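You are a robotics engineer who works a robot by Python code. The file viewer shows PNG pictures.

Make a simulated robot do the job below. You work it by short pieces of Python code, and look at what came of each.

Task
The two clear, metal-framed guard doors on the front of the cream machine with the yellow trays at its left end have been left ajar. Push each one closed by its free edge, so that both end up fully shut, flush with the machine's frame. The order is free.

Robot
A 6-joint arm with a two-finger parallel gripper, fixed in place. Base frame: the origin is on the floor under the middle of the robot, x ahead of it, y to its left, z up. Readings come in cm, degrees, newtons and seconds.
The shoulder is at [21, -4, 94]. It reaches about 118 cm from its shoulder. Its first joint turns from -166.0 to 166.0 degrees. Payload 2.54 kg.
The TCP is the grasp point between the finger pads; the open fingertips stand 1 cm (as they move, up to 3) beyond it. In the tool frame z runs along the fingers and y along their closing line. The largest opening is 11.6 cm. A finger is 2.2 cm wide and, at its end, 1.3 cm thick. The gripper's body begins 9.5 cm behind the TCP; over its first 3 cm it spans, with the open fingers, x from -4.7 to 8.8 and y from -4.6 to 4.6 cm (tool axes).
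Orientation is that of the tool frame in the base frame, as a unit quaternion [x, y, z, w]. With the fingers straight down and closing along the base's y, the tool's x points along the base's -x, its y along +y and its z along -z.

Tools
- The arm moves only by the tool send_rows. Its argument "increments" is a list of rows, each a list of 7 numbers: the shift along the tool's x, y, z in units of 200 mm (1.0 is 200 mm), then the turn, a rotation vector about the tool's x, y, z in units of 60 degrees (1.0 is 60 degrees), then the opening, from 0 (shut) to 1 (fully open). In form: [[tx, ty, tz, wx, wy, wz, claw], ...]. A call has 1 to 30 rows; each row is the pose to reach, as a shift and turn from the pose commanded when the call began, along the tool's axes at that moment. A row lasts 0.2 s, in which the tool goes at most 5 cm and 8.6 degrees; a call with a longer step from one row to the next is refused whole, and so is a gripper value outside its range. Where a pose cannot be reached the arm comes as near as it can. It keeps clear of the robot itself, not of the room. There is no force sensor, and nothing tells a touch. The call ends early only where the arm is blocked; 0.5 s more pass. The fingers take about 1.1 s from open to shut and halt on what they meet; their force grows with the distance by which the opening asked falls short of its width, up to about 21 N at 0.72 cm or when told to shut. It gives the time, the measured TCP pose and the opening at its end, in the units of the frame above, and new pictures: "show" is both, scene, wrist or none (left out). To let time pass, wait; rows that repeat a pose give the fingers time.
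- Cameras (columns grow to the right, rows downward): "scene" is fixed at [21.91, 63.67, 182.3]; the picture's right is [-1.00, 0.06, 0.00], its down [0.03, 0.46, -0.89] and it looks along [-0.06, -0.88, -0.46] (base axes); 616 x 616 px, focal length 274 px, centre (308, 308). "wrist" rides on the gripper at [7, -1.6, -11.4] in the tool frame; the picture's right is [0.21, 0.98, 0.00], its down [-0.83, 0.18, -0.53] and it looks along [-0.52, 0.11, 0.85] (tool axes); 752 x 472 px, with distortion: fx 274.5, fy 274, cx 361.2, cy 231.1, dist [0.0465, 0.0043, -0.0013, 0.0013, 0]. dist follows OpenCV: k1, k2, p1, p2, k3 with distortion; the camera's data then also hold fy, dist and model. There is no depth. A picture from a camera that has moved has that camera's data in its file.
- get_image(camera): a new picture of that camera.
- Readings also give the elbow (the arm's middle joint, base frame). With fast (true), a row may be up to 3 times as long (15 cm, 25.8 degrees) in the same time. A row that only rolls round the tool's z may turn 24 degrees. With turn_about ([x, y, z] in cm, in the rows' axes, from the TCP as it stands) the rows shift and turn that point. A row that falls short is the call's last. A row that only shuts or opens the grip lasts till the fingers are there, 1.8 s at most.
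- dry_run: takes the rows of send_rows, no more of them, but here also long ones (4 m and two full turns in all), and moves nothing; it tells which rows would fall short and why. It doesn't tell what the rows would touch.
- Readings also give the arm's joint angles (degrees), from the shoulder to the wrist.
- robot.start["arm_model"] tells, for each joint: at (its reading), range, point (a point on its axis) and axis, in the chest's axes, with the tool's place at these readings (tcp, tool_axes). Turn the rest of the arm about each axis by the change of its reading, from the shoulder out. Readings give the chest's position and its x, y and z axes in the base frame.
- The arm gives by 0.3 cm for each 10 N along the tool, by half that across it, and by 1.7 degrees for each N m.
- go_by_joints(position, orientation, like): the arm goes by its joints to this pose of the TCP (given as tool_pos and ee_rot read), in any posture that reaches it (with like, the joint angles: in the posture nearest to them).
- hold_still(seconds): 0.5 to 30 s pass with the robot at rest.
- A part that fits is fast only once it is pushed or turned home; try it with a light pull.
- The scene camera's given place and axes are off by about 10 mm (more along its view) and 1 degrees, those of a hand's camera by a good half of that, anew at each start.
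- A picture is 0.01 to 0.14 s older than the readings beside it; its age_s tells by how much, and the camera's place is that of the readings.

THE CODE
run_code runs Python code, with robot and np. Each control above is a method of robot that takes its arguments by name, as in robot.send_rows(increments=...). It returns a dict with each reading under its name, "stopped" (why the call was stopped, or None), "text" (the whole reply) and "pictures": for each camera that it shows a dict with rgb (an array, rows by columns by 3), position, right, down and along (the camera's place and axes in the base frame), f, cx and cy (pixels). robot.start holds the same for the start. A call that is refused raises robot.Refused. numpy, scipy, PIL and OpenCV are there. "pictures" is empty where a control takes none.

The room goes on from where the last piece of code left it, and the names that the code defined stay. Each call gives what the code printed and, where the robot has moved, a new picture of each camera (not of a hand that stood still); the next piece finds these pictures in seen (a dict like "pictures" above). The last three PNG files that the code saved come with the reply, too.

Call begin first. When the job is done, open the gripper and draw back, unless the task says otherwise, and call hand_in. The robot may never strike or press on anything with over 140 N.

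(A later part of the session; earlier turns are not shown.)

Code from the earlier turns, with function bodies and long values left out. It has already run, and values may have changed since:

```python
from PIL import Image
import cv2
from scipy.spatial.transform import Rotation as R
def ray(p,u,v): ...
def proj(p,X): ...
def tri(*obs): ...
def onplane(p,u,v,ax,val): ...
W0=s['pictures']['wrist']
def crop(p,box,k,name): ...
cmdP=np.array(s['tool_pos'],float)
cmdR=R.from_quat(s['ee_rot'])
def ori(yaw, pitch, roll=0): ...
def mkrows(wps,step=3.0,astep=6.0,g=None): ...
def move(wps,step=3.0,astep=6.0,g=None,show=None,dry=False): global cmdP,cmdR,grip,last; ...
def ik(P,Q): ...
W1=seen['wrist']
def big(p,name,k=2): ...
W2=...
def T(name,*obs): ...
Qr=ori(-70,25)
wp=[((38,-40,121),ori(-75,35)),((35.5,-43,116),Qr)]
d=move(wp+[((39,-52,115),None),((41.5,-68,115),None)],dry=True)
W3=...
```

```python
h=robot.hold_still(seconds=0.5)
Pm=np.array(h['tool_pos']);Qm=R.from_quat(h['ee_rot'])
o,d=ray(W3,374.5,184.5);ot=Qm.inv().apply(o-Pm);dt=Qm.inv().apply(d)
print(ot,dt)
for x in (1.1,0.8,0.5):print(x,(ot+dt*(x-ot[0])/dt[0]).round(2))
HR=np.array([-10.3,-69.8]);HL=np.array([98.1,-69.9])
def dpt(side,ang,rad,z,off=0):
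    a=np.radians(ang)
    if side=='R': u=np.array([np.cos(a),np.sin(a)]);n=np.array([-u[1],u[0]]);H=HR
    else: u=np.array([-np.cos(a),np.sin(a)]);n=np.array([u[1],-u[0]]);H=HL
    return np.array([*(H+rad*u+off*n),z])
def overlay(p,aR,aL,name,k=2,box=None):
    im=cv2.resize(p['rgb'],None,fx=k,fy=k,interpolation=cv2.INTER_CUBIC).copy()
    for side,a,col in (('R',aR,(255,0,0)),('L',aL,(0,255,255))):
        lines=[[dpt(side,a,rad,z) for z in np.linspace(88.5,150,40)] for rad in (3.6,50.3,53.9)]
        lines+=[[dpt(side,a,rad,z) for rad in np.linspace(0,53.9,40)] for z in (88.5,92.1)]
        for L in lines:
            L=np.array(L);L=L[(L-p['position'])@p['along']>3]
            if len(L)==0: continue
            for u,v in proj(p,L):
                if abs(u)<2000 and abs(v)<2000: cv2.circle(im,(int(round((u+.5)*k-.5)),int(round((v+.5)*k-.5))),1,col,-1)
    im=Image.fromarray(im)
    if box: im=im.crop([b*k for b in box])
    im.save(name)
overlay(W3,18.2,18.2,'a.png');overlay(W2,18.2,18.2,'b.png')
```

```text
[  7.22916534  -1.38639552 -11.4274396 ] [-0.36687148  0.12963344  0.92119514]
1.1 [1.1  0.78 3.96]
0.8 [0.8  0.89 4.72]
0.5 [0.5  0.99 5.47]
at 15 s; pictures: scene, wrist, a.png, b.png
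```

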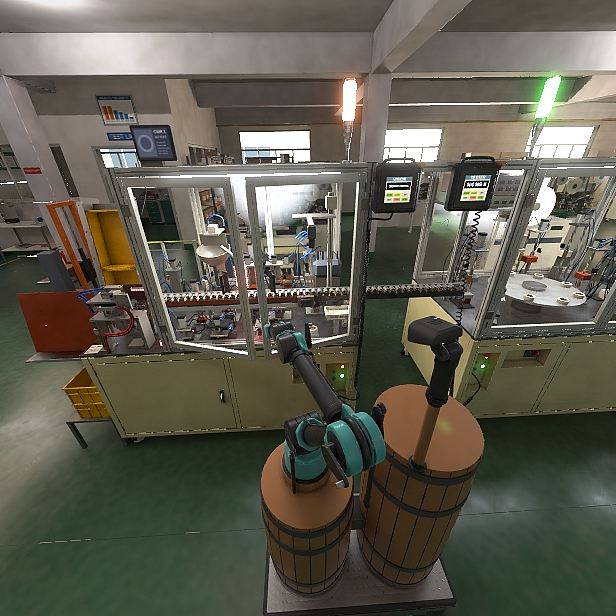

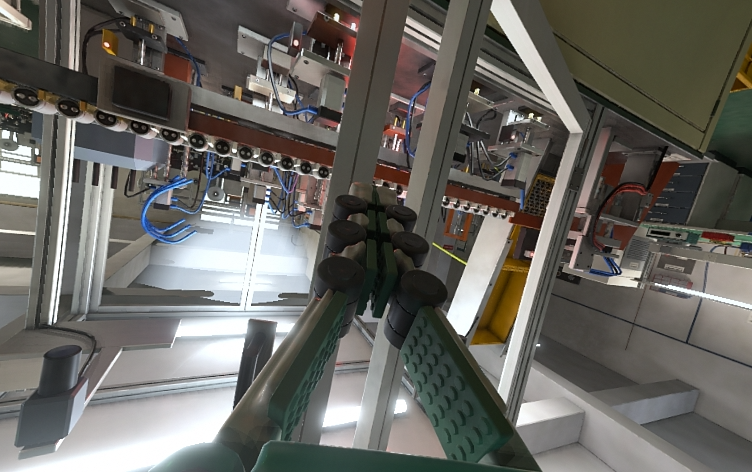

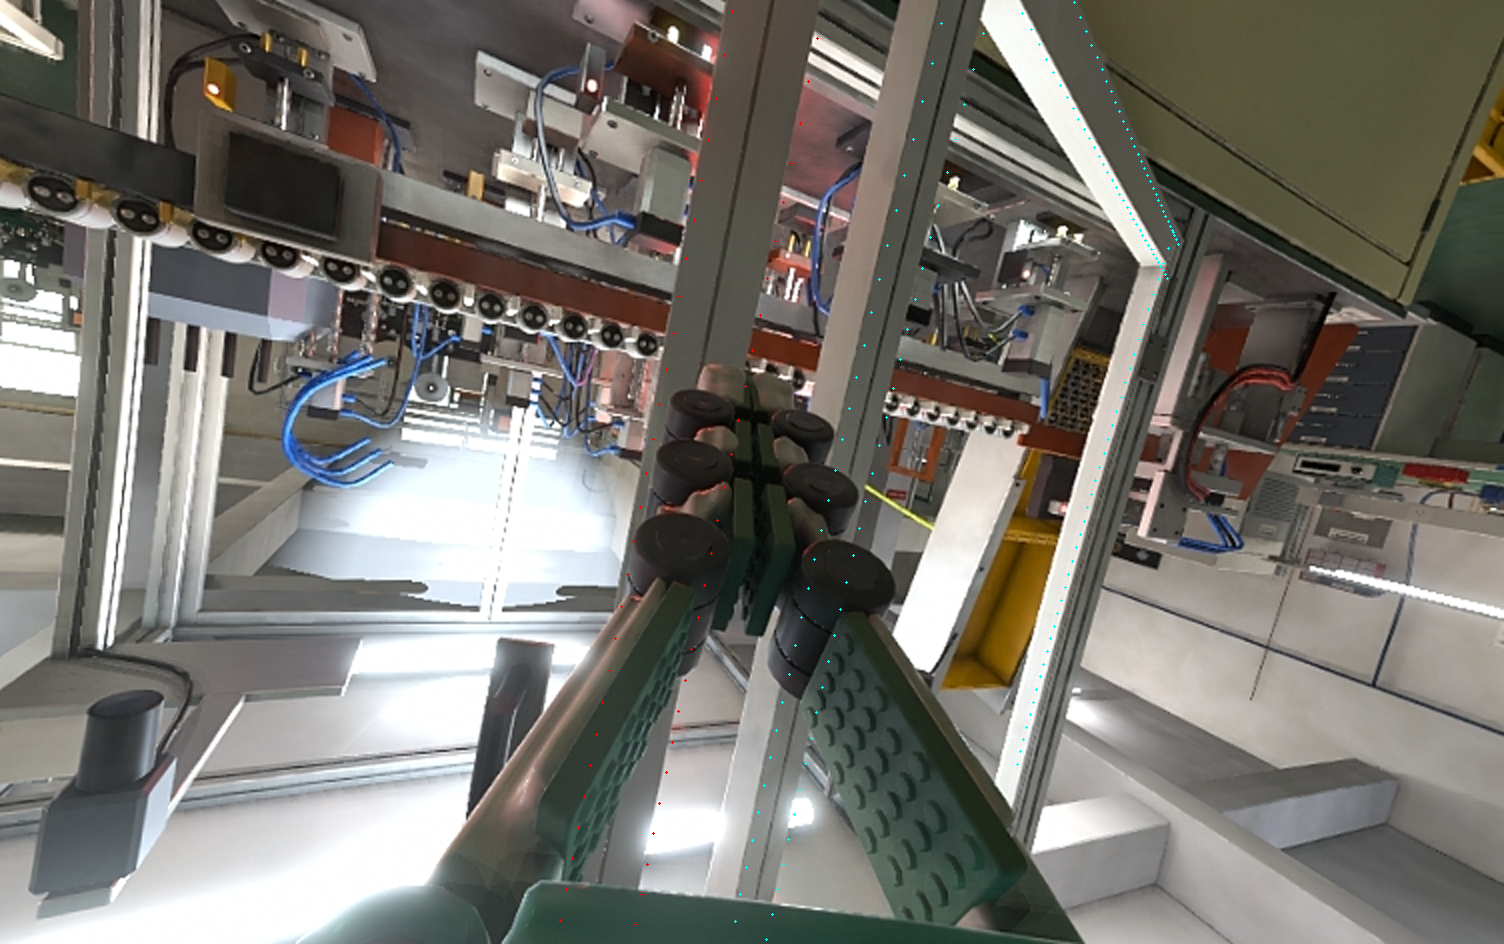

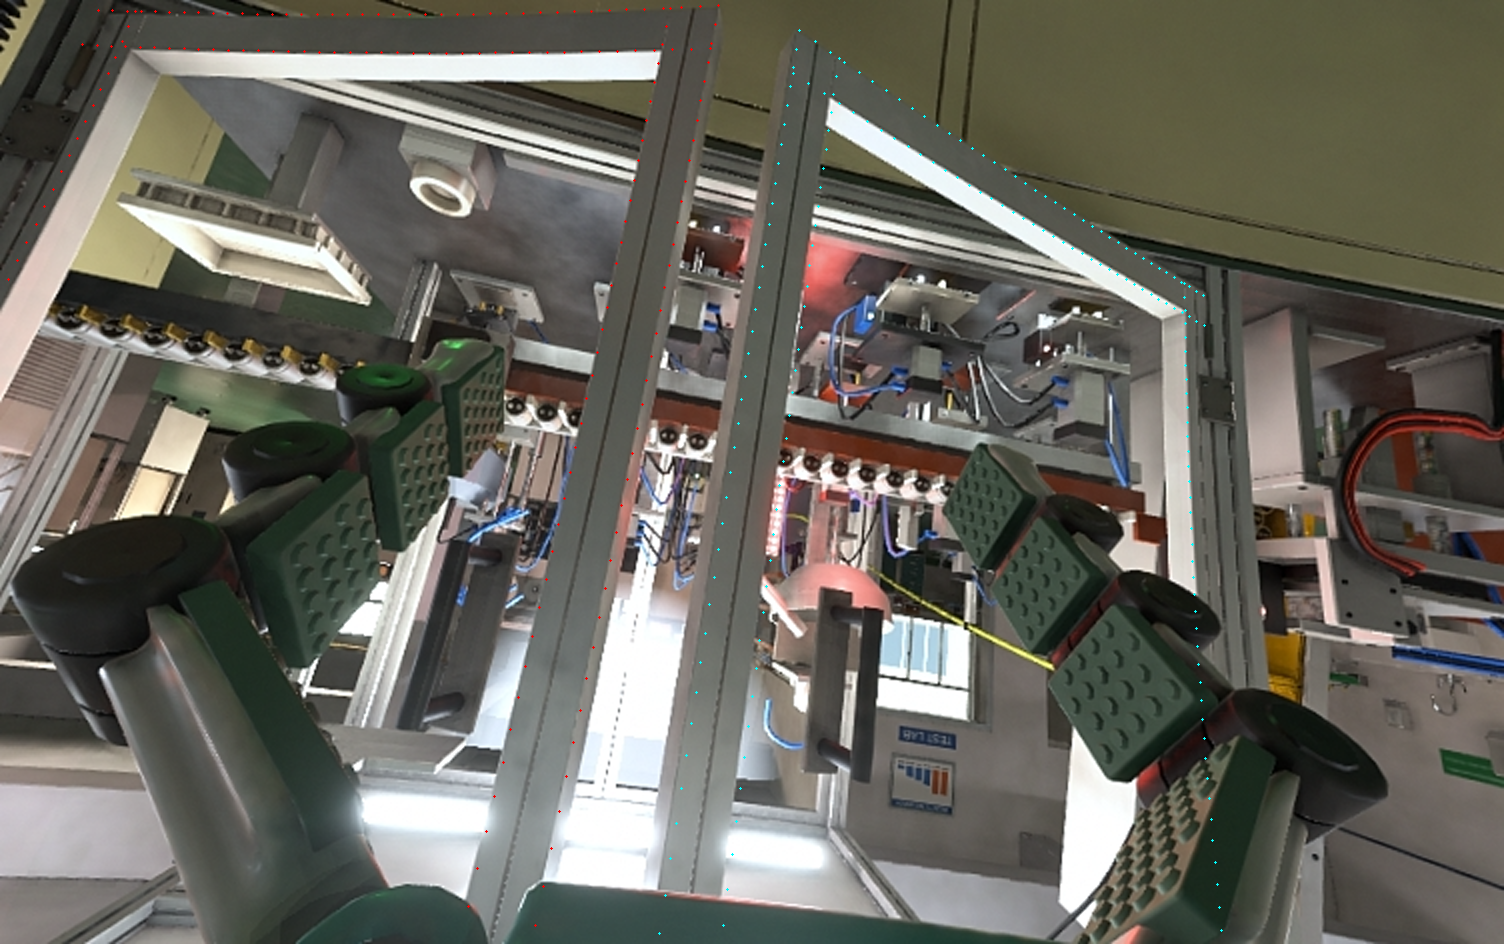

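```python
TIP=3.0
def tcp_for(side,ang,Q,rad=52.1,z=114,off=0): return dpt(side,ang,rad,z,off)-Q.apply([0,0,TIP])
def look(name=None):
    h=robot.hold_still(seconds=0.7)
    p=robot.get_image(camera='wrist')['pictures']['wrist'];p['P']=np.array(h['tool_pos']);p['Q']=R.from_quat(h['ee_rot'])
    print('rest',h['tool_pos'],'err',(p['P']-cmdP).round(2),'rot',np.degrees((p['Q']*cmdR.inv()).as_rotvec()).round(2),'open',h['opening'])
    return p
r=move([(tcp_for('R',18.2,Qr,off=2.5),Qr)],step=1.0)
W4=look();overlay(W4,18.2,18.2,'a.png')
r=move([(tcp_for('R',a,Qr),Qr) for a in (18.2,15,12)],step=0.5)
W5=look();overlay(W5,12,18.2,'b.png')
```

```text
t 16.3 stopped None cmd [ 37.48 -48.6  115.27] meas [ 37.29 -48.46 115.38] err [-0.19  0.14  0.11] rot err [0.06 0.3  0.01] open 0.0 q [69.6, -32.5, 0.0, 98.3, -1.1, 25.1, 0.9]
rest [37.35, -48.51, 115.33] err [-0.13  0.09  0.06] rot [0.   0.22 0.04] open 0.0
t 21.6 stopped None cmd [ 39.73 -56.41 115.27] meas [ 39.63 -56.17 115.5 ] err [-0.1   0.24  0.23] rot err [0.   0.22 0.04] open 0.0 q [70.6, -19.8, 0.0, 104.7, 1.1, 25.1, -1.4]
rest [39.63, -56.17, 115.49] err [-0.1   0.24  0.22] rot [0.   0.22 0.04] open 0.0
at 22 s; pictures: scene, wrist, a.png, b.png
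```

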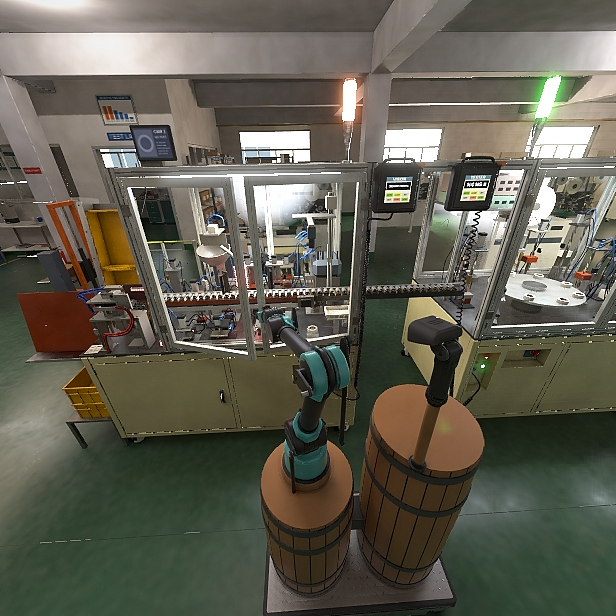

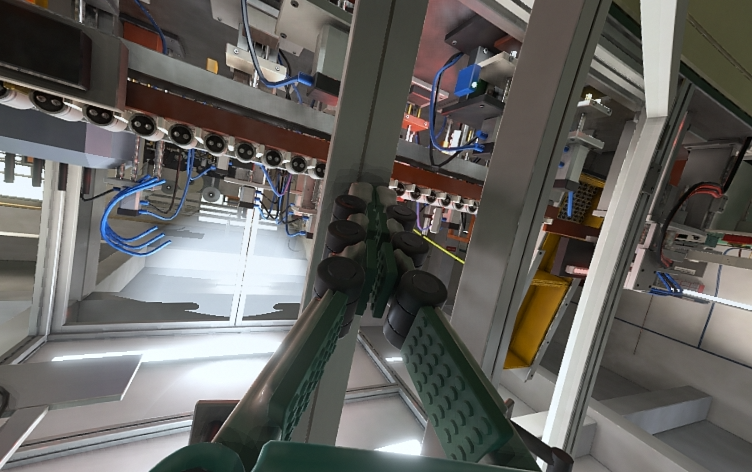

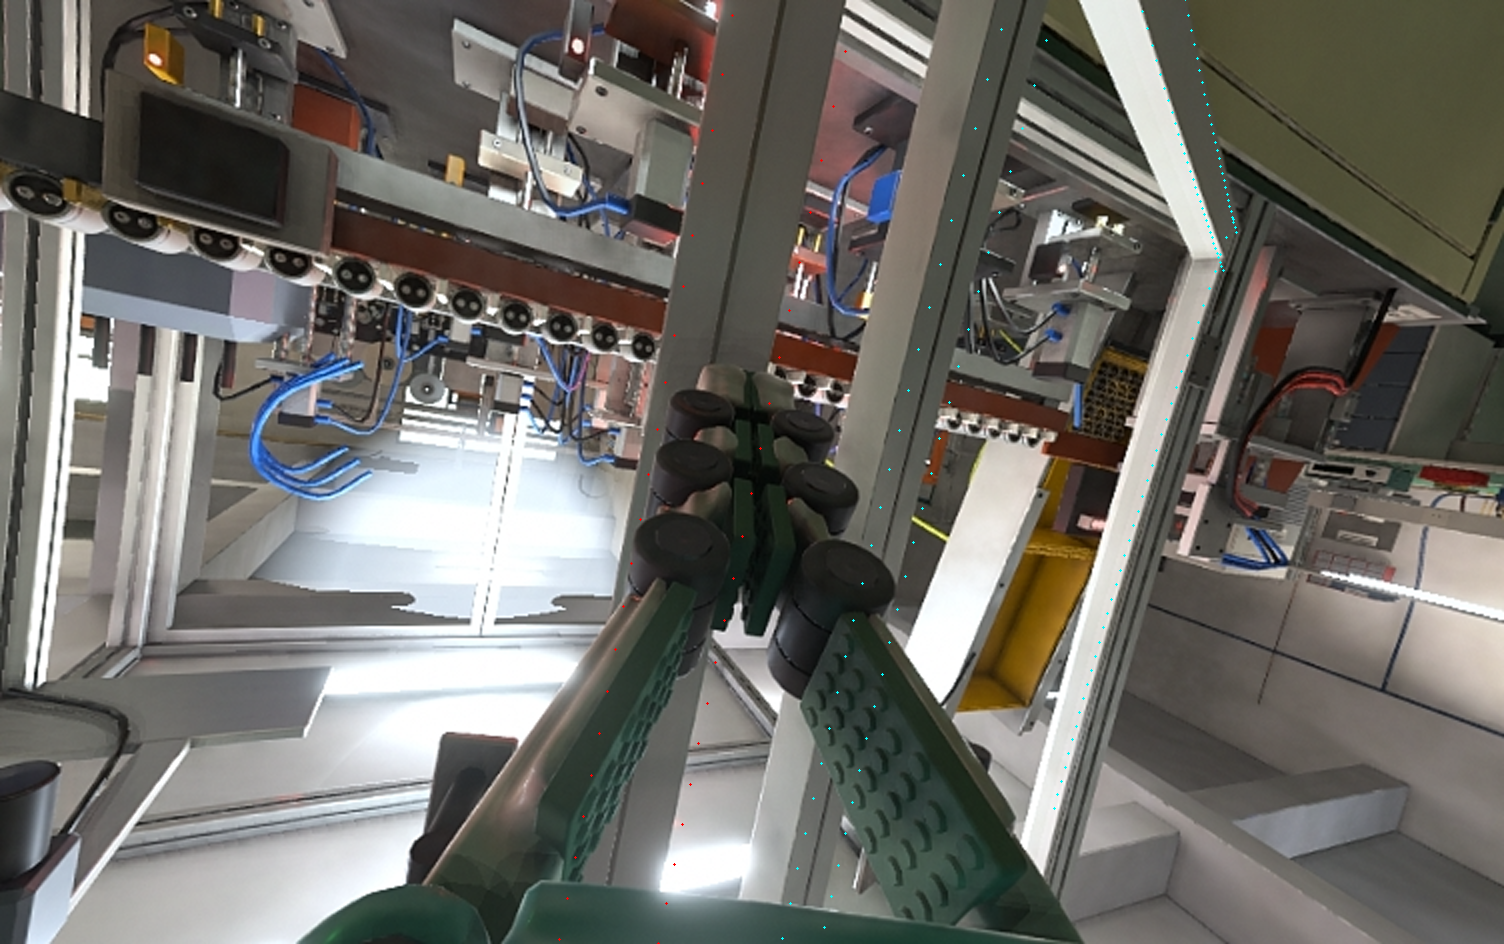

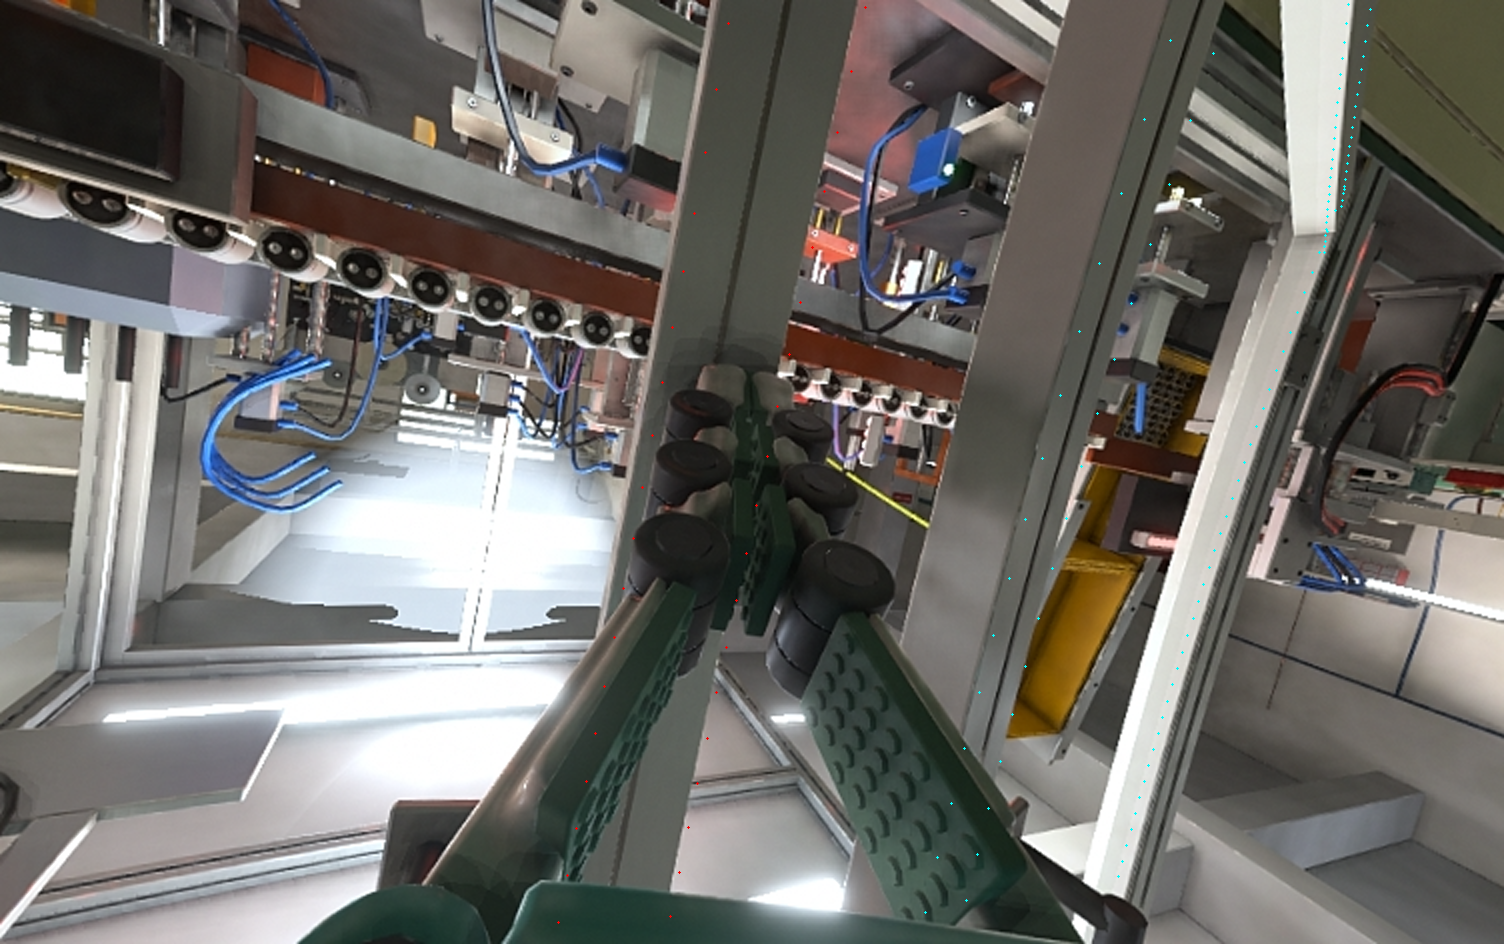

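```python
r=move([(tcp_for('R',a,Qr,rad=rd),Qr) for a,rd in ((9,51.6),(6,51.4),(3,51.4))],step=0.5)
W6=look();overlay(W6,3,18.2,'b.png')
S6=robot.get_image(camera='scene')['pictures']['scene'];crop(S6,(130,260,380,400),5,'a.png')
```

```text
t 26.2 stopped None cmd [ 40.1  -64.55 115.27] meas [ 40.11 -64.41 115.47] err [0.01 0.14 0.2 ] rot err [ 0.19  0.21 -0.02] open 0.0 q [73.9, -8.4, 0.0, 107.9, 8.0, 25.4, -9.0]
rest [40.12, -64.37, 115.47] err [0.02 0.18 0.2 ] rot [0.   0.22 0.04] open 0.0
at 27 s; pictures: scene, wrist, b.png, a.png
```

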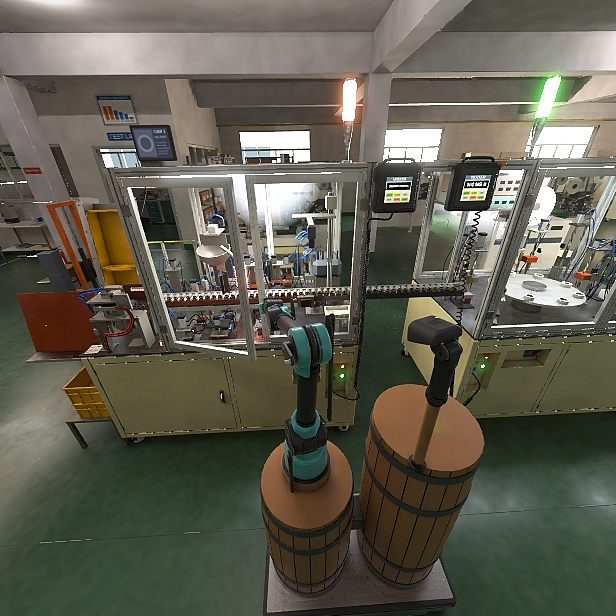

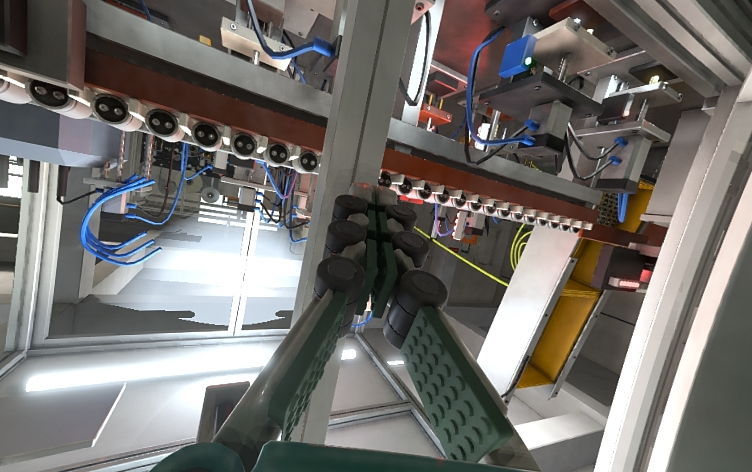

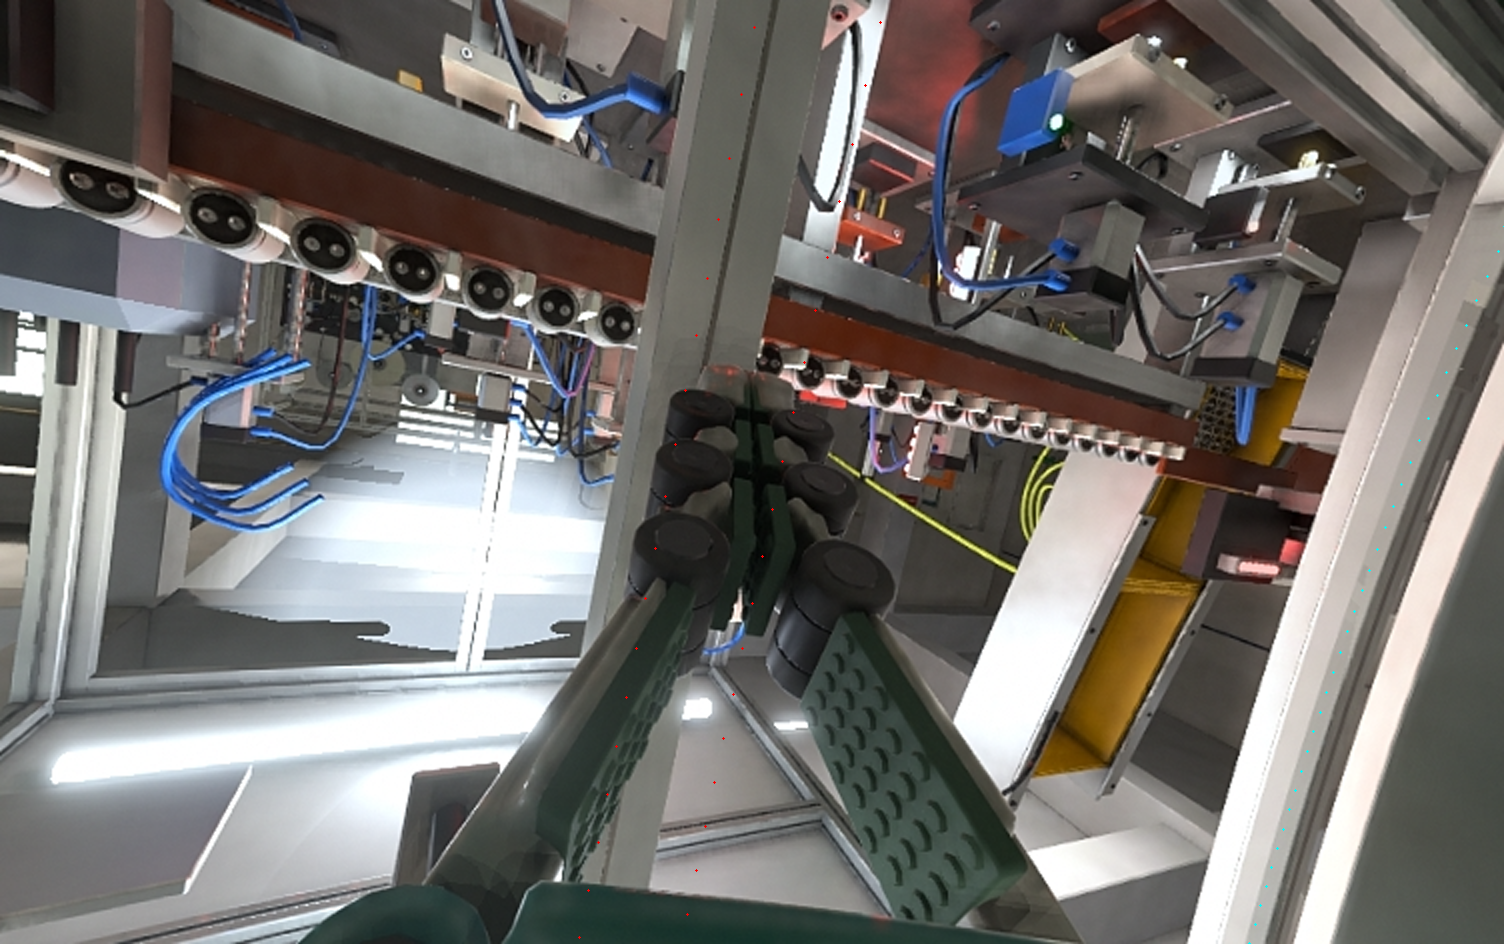

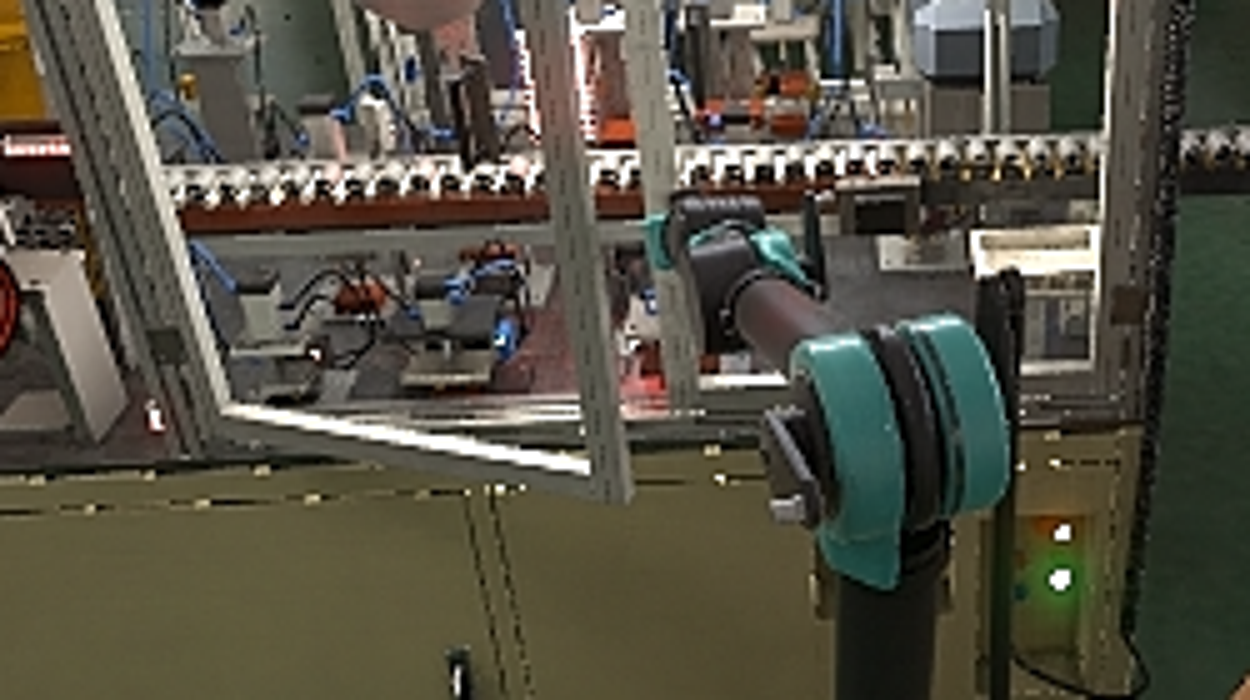

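```python
overlay(W6,0,18.2,'a.png',k=3,box=(230,0,520,300))
pics=[]
for a in (1.5,0.7,0.2):
    r=move([(tcp_for('R',a,Qr,rad=51.2),Qr)],step=0.3)
    p=look();pics.append(p)
overlay(p,0,18.2,'b.png',k=3,box=(230,0,520,300))
```

```text
t 28.2 stopped None cmd [ 39.95 -65.9  115.27] meas [ 39.89 -65.74 115.27] err [-0.06  0.16  0.  ] rot err [ 0.11  0.26 -0.07] open 0.0 q [74.6, -6.6, 0.0, 108.4, 9.5, 25.5, -10.8]
rest [39.87, -65.73, 115.28] err [-0.08  0.17  0.01] rot [0.   0.22 0.04] open 0.0
t 29.8 stopped None cmd [ 39.97 -66.62 115.27] meas [ 39.89 -66.5  115.25] err [-0.08  0.12 -0.02] rot err [0.17 0.29 0.11] open 0.0 q [74.7, -5.7, 0.0, 108.4, 9.8, 25.5, -11.1]
rest [39.88, -66.47, 115.25] err [-0.09  0.15 -0.02] rot [0.   0.22 0.04] open 0.0
t 31.1 stopped None cmd [ 39.97 -67.07 115.27] meas [ 40.03 -66.87 115.26] err [ 0.06  0.2  -0.01] rot err [0.06 0.3  0.01] open 0.0 q [74.9, -5.2, 0.0, 108.5, 10.1, 25.5, -11.4]
rest [40.02, -66.86, 115.28] err [0.05 0.21 0.01] rot [-0.05  0.25  0.12] open 0.0
at 32 s; pictures: scene, wrist, a.png, b.png
```

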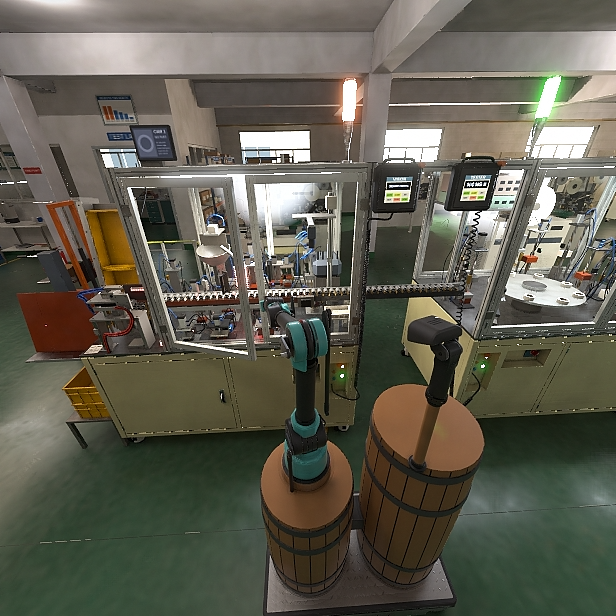

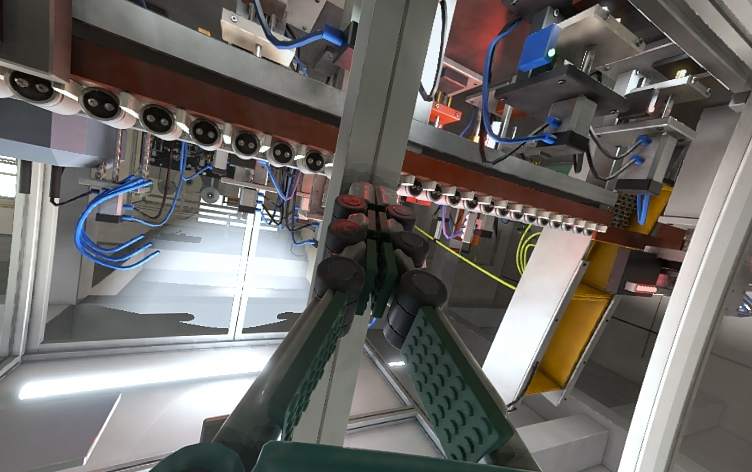

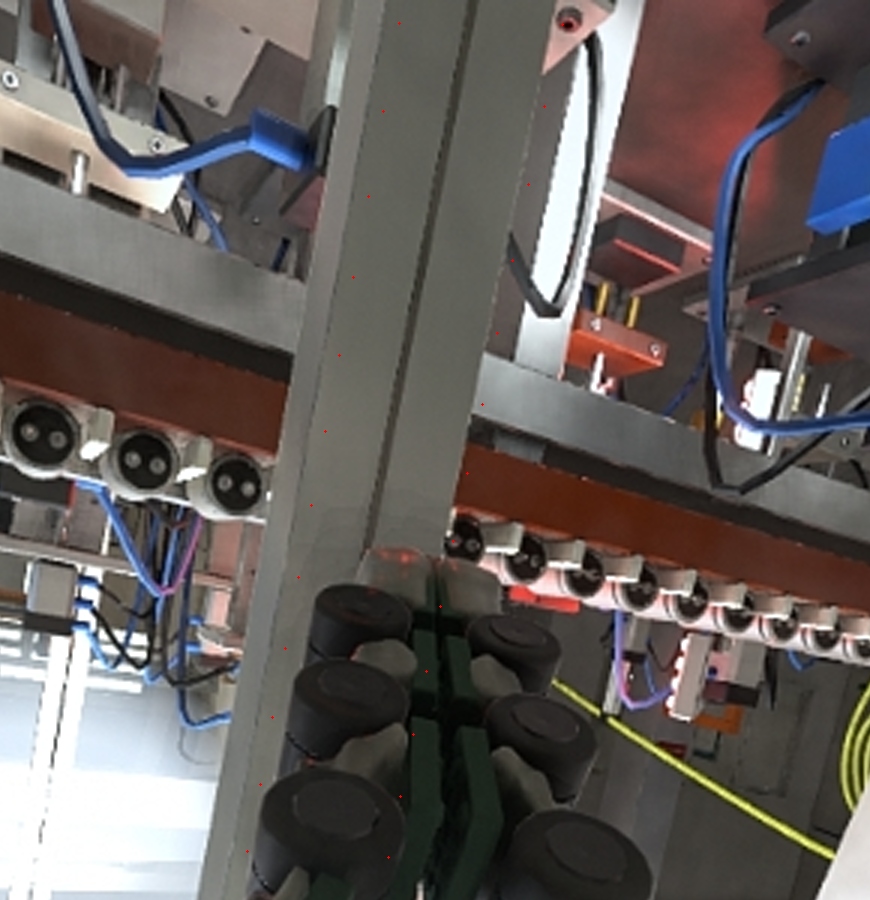

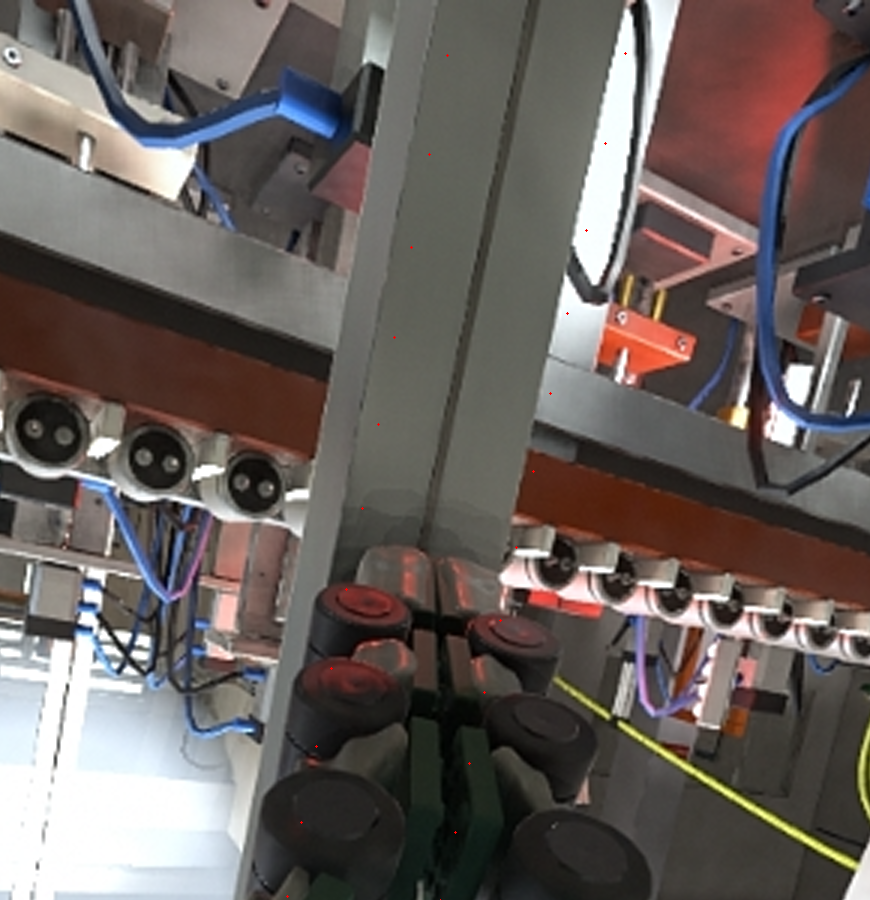

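```python
for i in range(3):
    r=move([(cmdP+np.array([0,-0.25,0]),Qr)],step=0.25)
    p=look();pics.append(p)
    if p['P'][1]-cmdP[1]>0.55: break
overlay(p,0,18.2,'b.png',k=3,box=(230,0,520,300))
```

```text
t 32.3 stopped None cmd [ 39.97 -67.32 115.27] meas [ 39.79 -67.02 115.33] err [-0.18  0.3   0.06] rot err [-0.05  0.25  0.12] open 0.0 q [75.0, -4.9, 0.0, 108.5, 10.5, 25.5, -11.8]
rest [39.78, -67.02, 115.32] err [-0.19  0.3   0.05] rot [-0.05  0.25  0.12] open 0.0
t 33.4 stopped None cmd [ 39.97 -67.57 115.27] meas [ 39.78 -67.04 115.32] err [-0.19  0.53  0.05] rot err [0.   0.22 0.04] open 0.0 q [75.1, -4.8, 0.0, 108.6, 10.5, 25.5, -11.8]
rest [39.78, -67.04, 115.32] err [-0.19  0.53  0.05] rot [0.   0.22 0.04] open 0.0
t 34.5 stopped None cmd [ 39.97 -67.82 115.27] meas [ 39.77 -67.06 115.33] err [-0.2   0.76  0.06] rot err [0.23 0.37 0.08] open 0.0 q [75.1, -4.7, 0.0, 108.5, 10.7, 25.7, -12.0]
rest [39.77, -67.07, 115.34] err [-0.2   0.75  0.07] rot [0.39 0.33 0.1 ] open 0.0
at 35 s; pictures: scene, wrist, b.png
```

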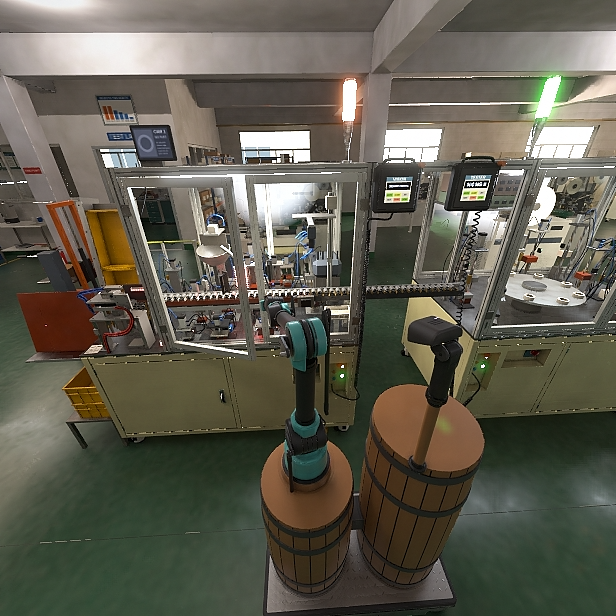

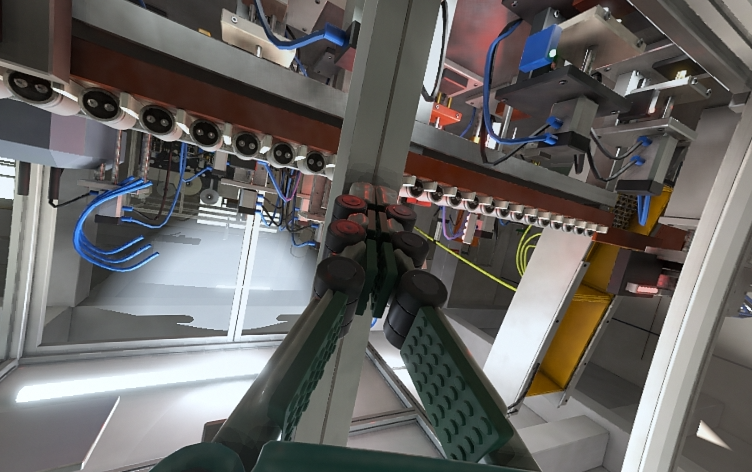

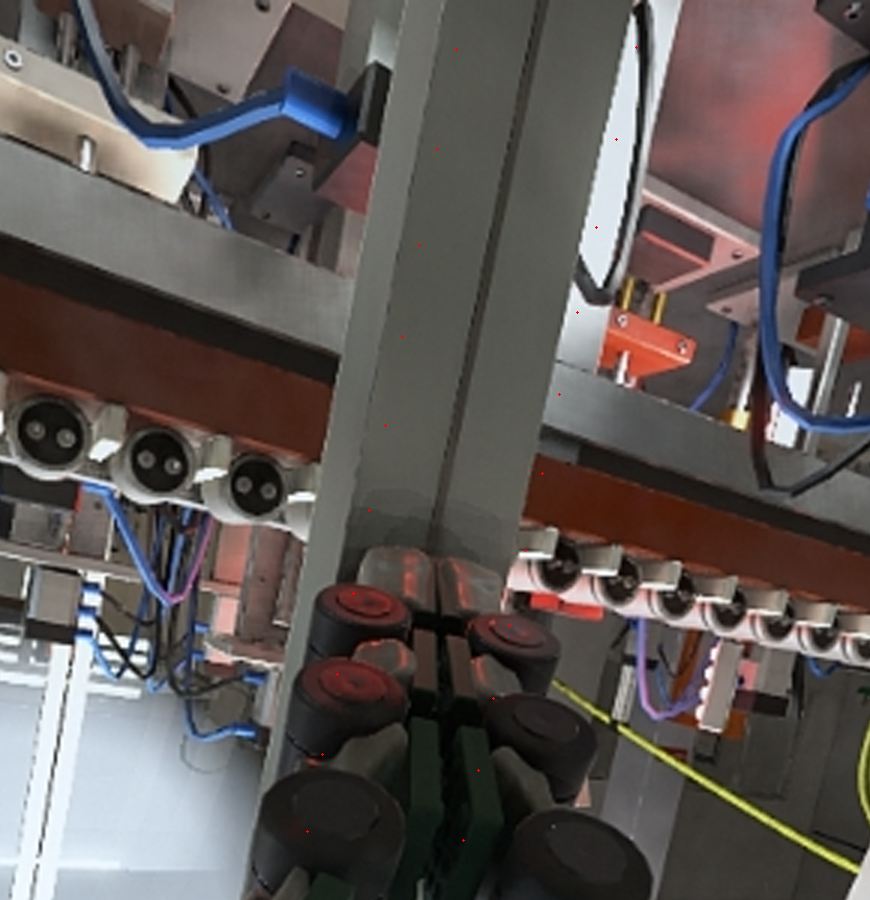

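```python
r=move([((39.6,-64,115.3),Qr),((35.5,-45,115.3),Qr)],step=1.5)
W7=look();overlay(W7,0,18.2,'a.png')
Ql=ori(-90,25)
Pa=tcp_for('L',18.2,Ql,off=3.0,rad=52.0);print(Pa,ik(Pa,Ql),ik(tcp_for('L',0,Ql),Ql))
wp=[((48.5,-44,115.3),Ql),(Pa,Ql)]
d=move(wp+[(tcp_for('L',0,Ql),Ql)],dry=True)
if 'every row' in d['text']:
    r=move(wp,step=1.2,astep=3)
    W8=look();overlay(W8,0,18.2,'b.png')
```

```text
t 38.9 stopped None cmd [ 35.5 -45.  115.3] meas [ 35.46 -44.84 115.54] err [-0.04  0.16  0.24] rot err [0.06 0.3  0.01] open 0.0 q [71.0, -39.4, 0.0, 93.6, 2.0, 25.1, -2.5]
rest [35.46, -44.85, 115.53] err [-0.04  0.15  0.23] rot [ 0.03  0.32 -0.12] open 0.0
[ 49.63845808 -48.08974472 115.26785479] [ 37.4 -15.3 106.7 -59.6  56.6] [ 58.6   0.9 109.1 -48.1  39.3]
14 every row is in reach
t 43.0 stopped None cmd [ 49.64 -48.09 115.27] meas [ 49.54 -47.95 115.45] err [-0.1   0.14  0.18] rot err [-0.04  0.31  0.19] open 0.0 q [37.3, -15.8, 0.0, 106.3, -59.7, 56.6, 71.9]
rest [49.53, -47.92, 115.45] err [-0.11  0.17  0.18] rot [-0.04  0.31  0.19] open 0.0
at 44 s; pictures: scene, wrist, a.png, b.png
```

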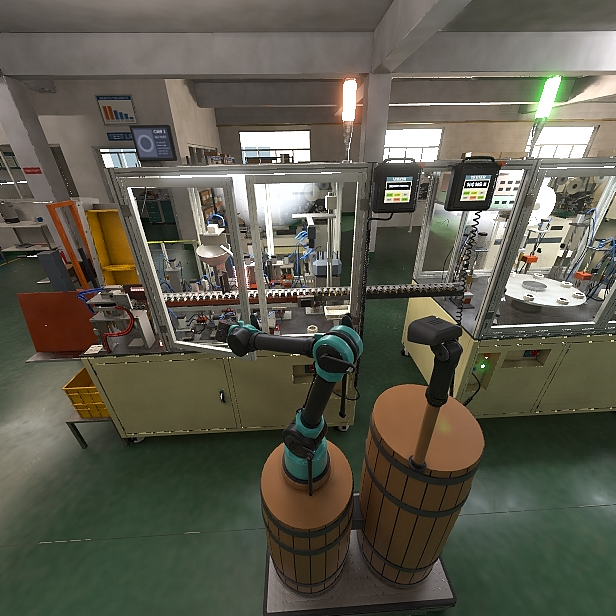

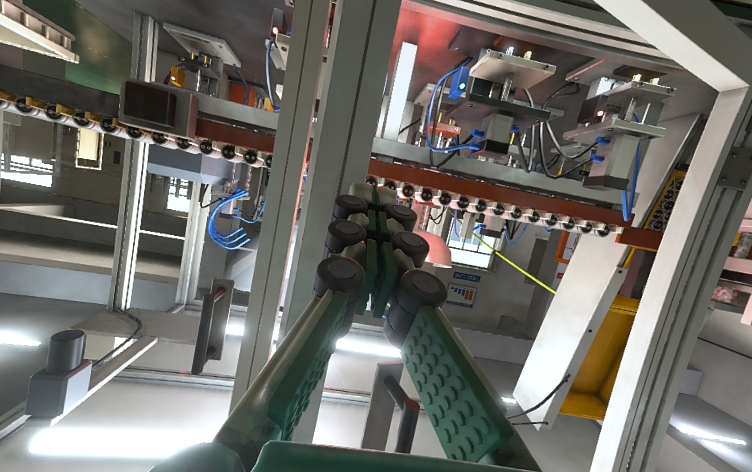

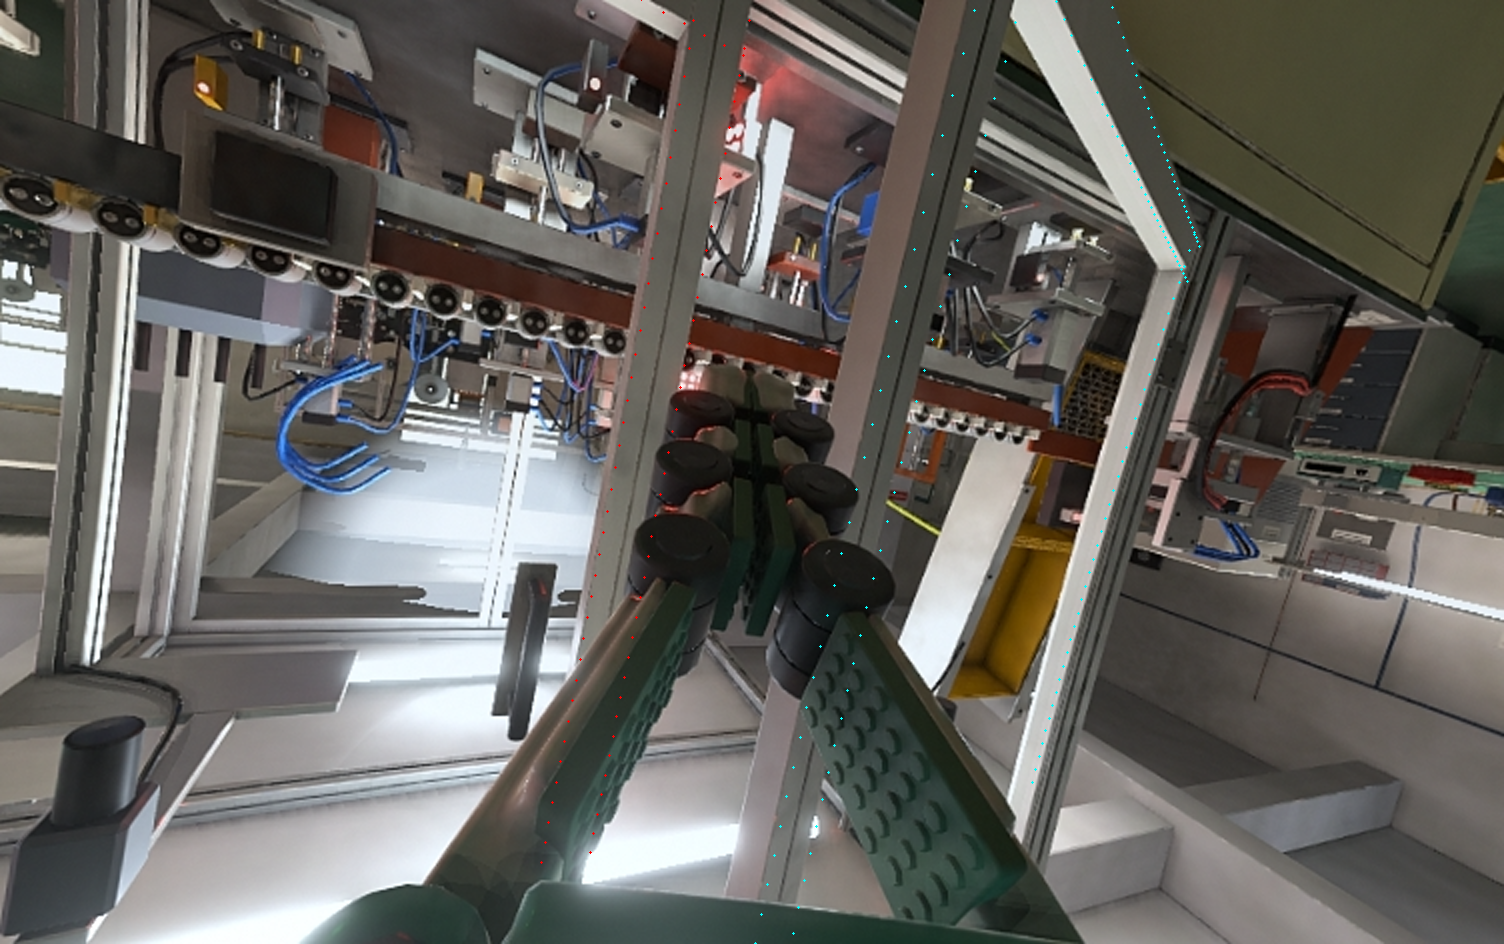

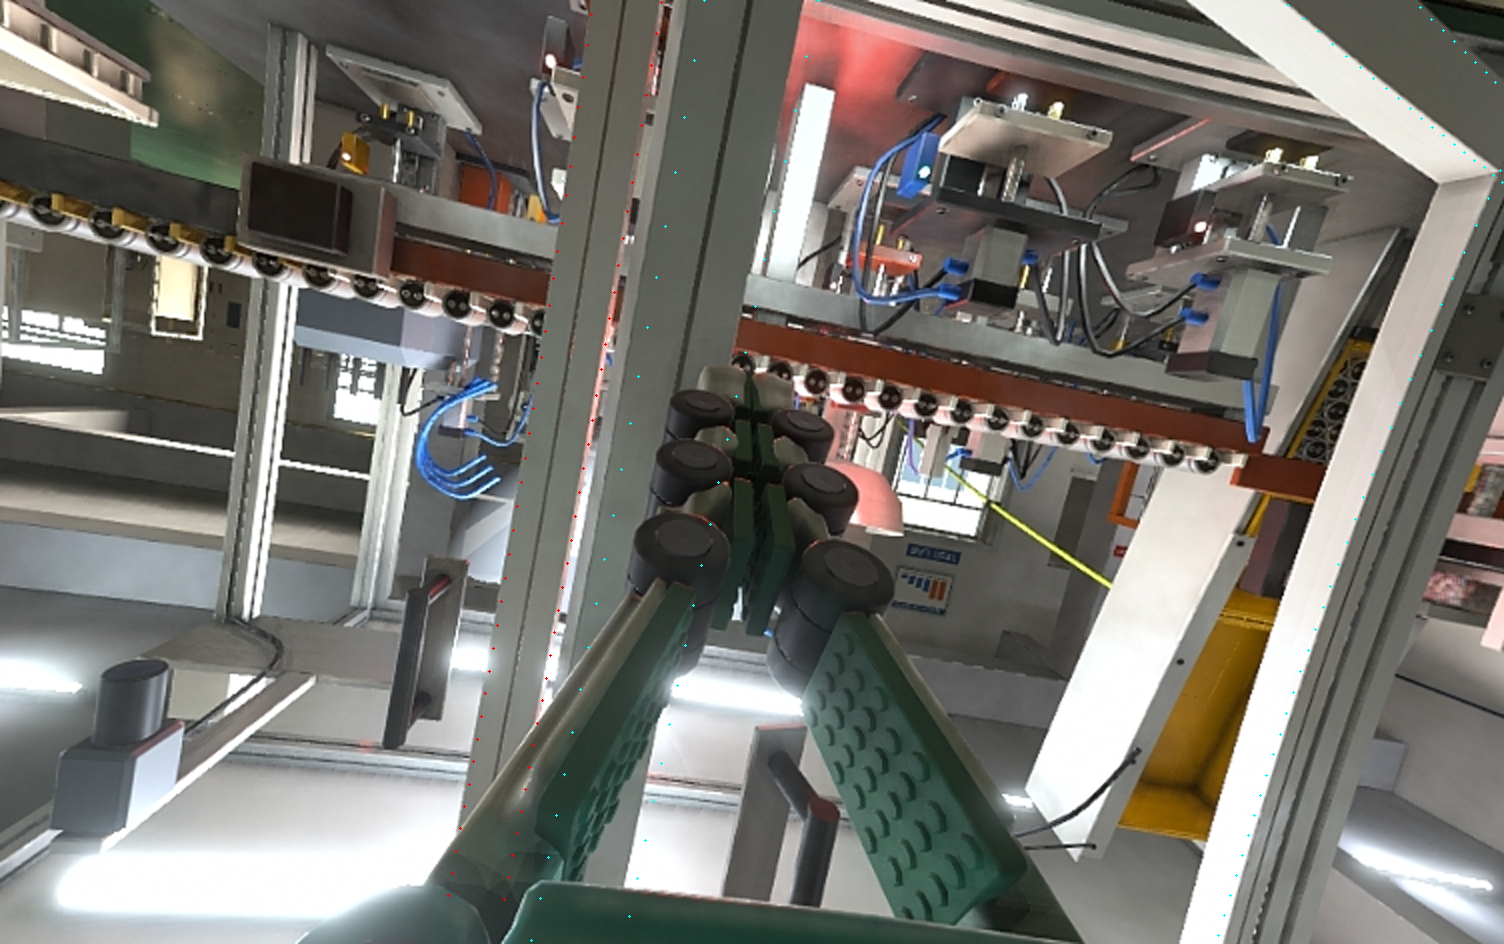

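```python
r=move([(tcp_for('L',a,Ql,rad=52.8),Ql) for a in (18.2,15,12)],step=0.5)
W9=look();overlay(W9,0,12,'a.png')
r=move([(tcp_for('L',a,Ql,rad=52.7),Ql) for a in (9,6,3)],step=0.5)
W10=look();overlay(W10,0,0,'b.png')
```

```text
t 47.9 stopped None cmd [ 46.45 -56.2  115.27] meas [ 46.24 -56.07 115.33] err [-0.21  0.13  0.06] rot err [-0.04  0.31  0.19] open 0.0 q [49.7, -11.1, 0.0, 107.6, -54.3, 46.1, 63.3]
rest [46.22, -56.05, 115.33] err [-0.23  0.15  0.06] rot [-0.04  0.31  0.19] open 0.0
t 52.6 stopped None cmd [ 45.47 -64.42 115.27] meas [ 45.33 -64.3  115.26] err [-0.14  0.12 -0.01] rot err [0.   0.27 0.12] open 0.0 q [57.5, -3.1, 0.0, 108.7, -49.2, 40.1, 56.3]
rest [45.35, -64.29, 115.26] err [-0.12  0.13 -0.01] rot [-0.04  0.31  0.19] open 0.0
at 53 s; pictures: scene, wrist, a.png, b.png
```

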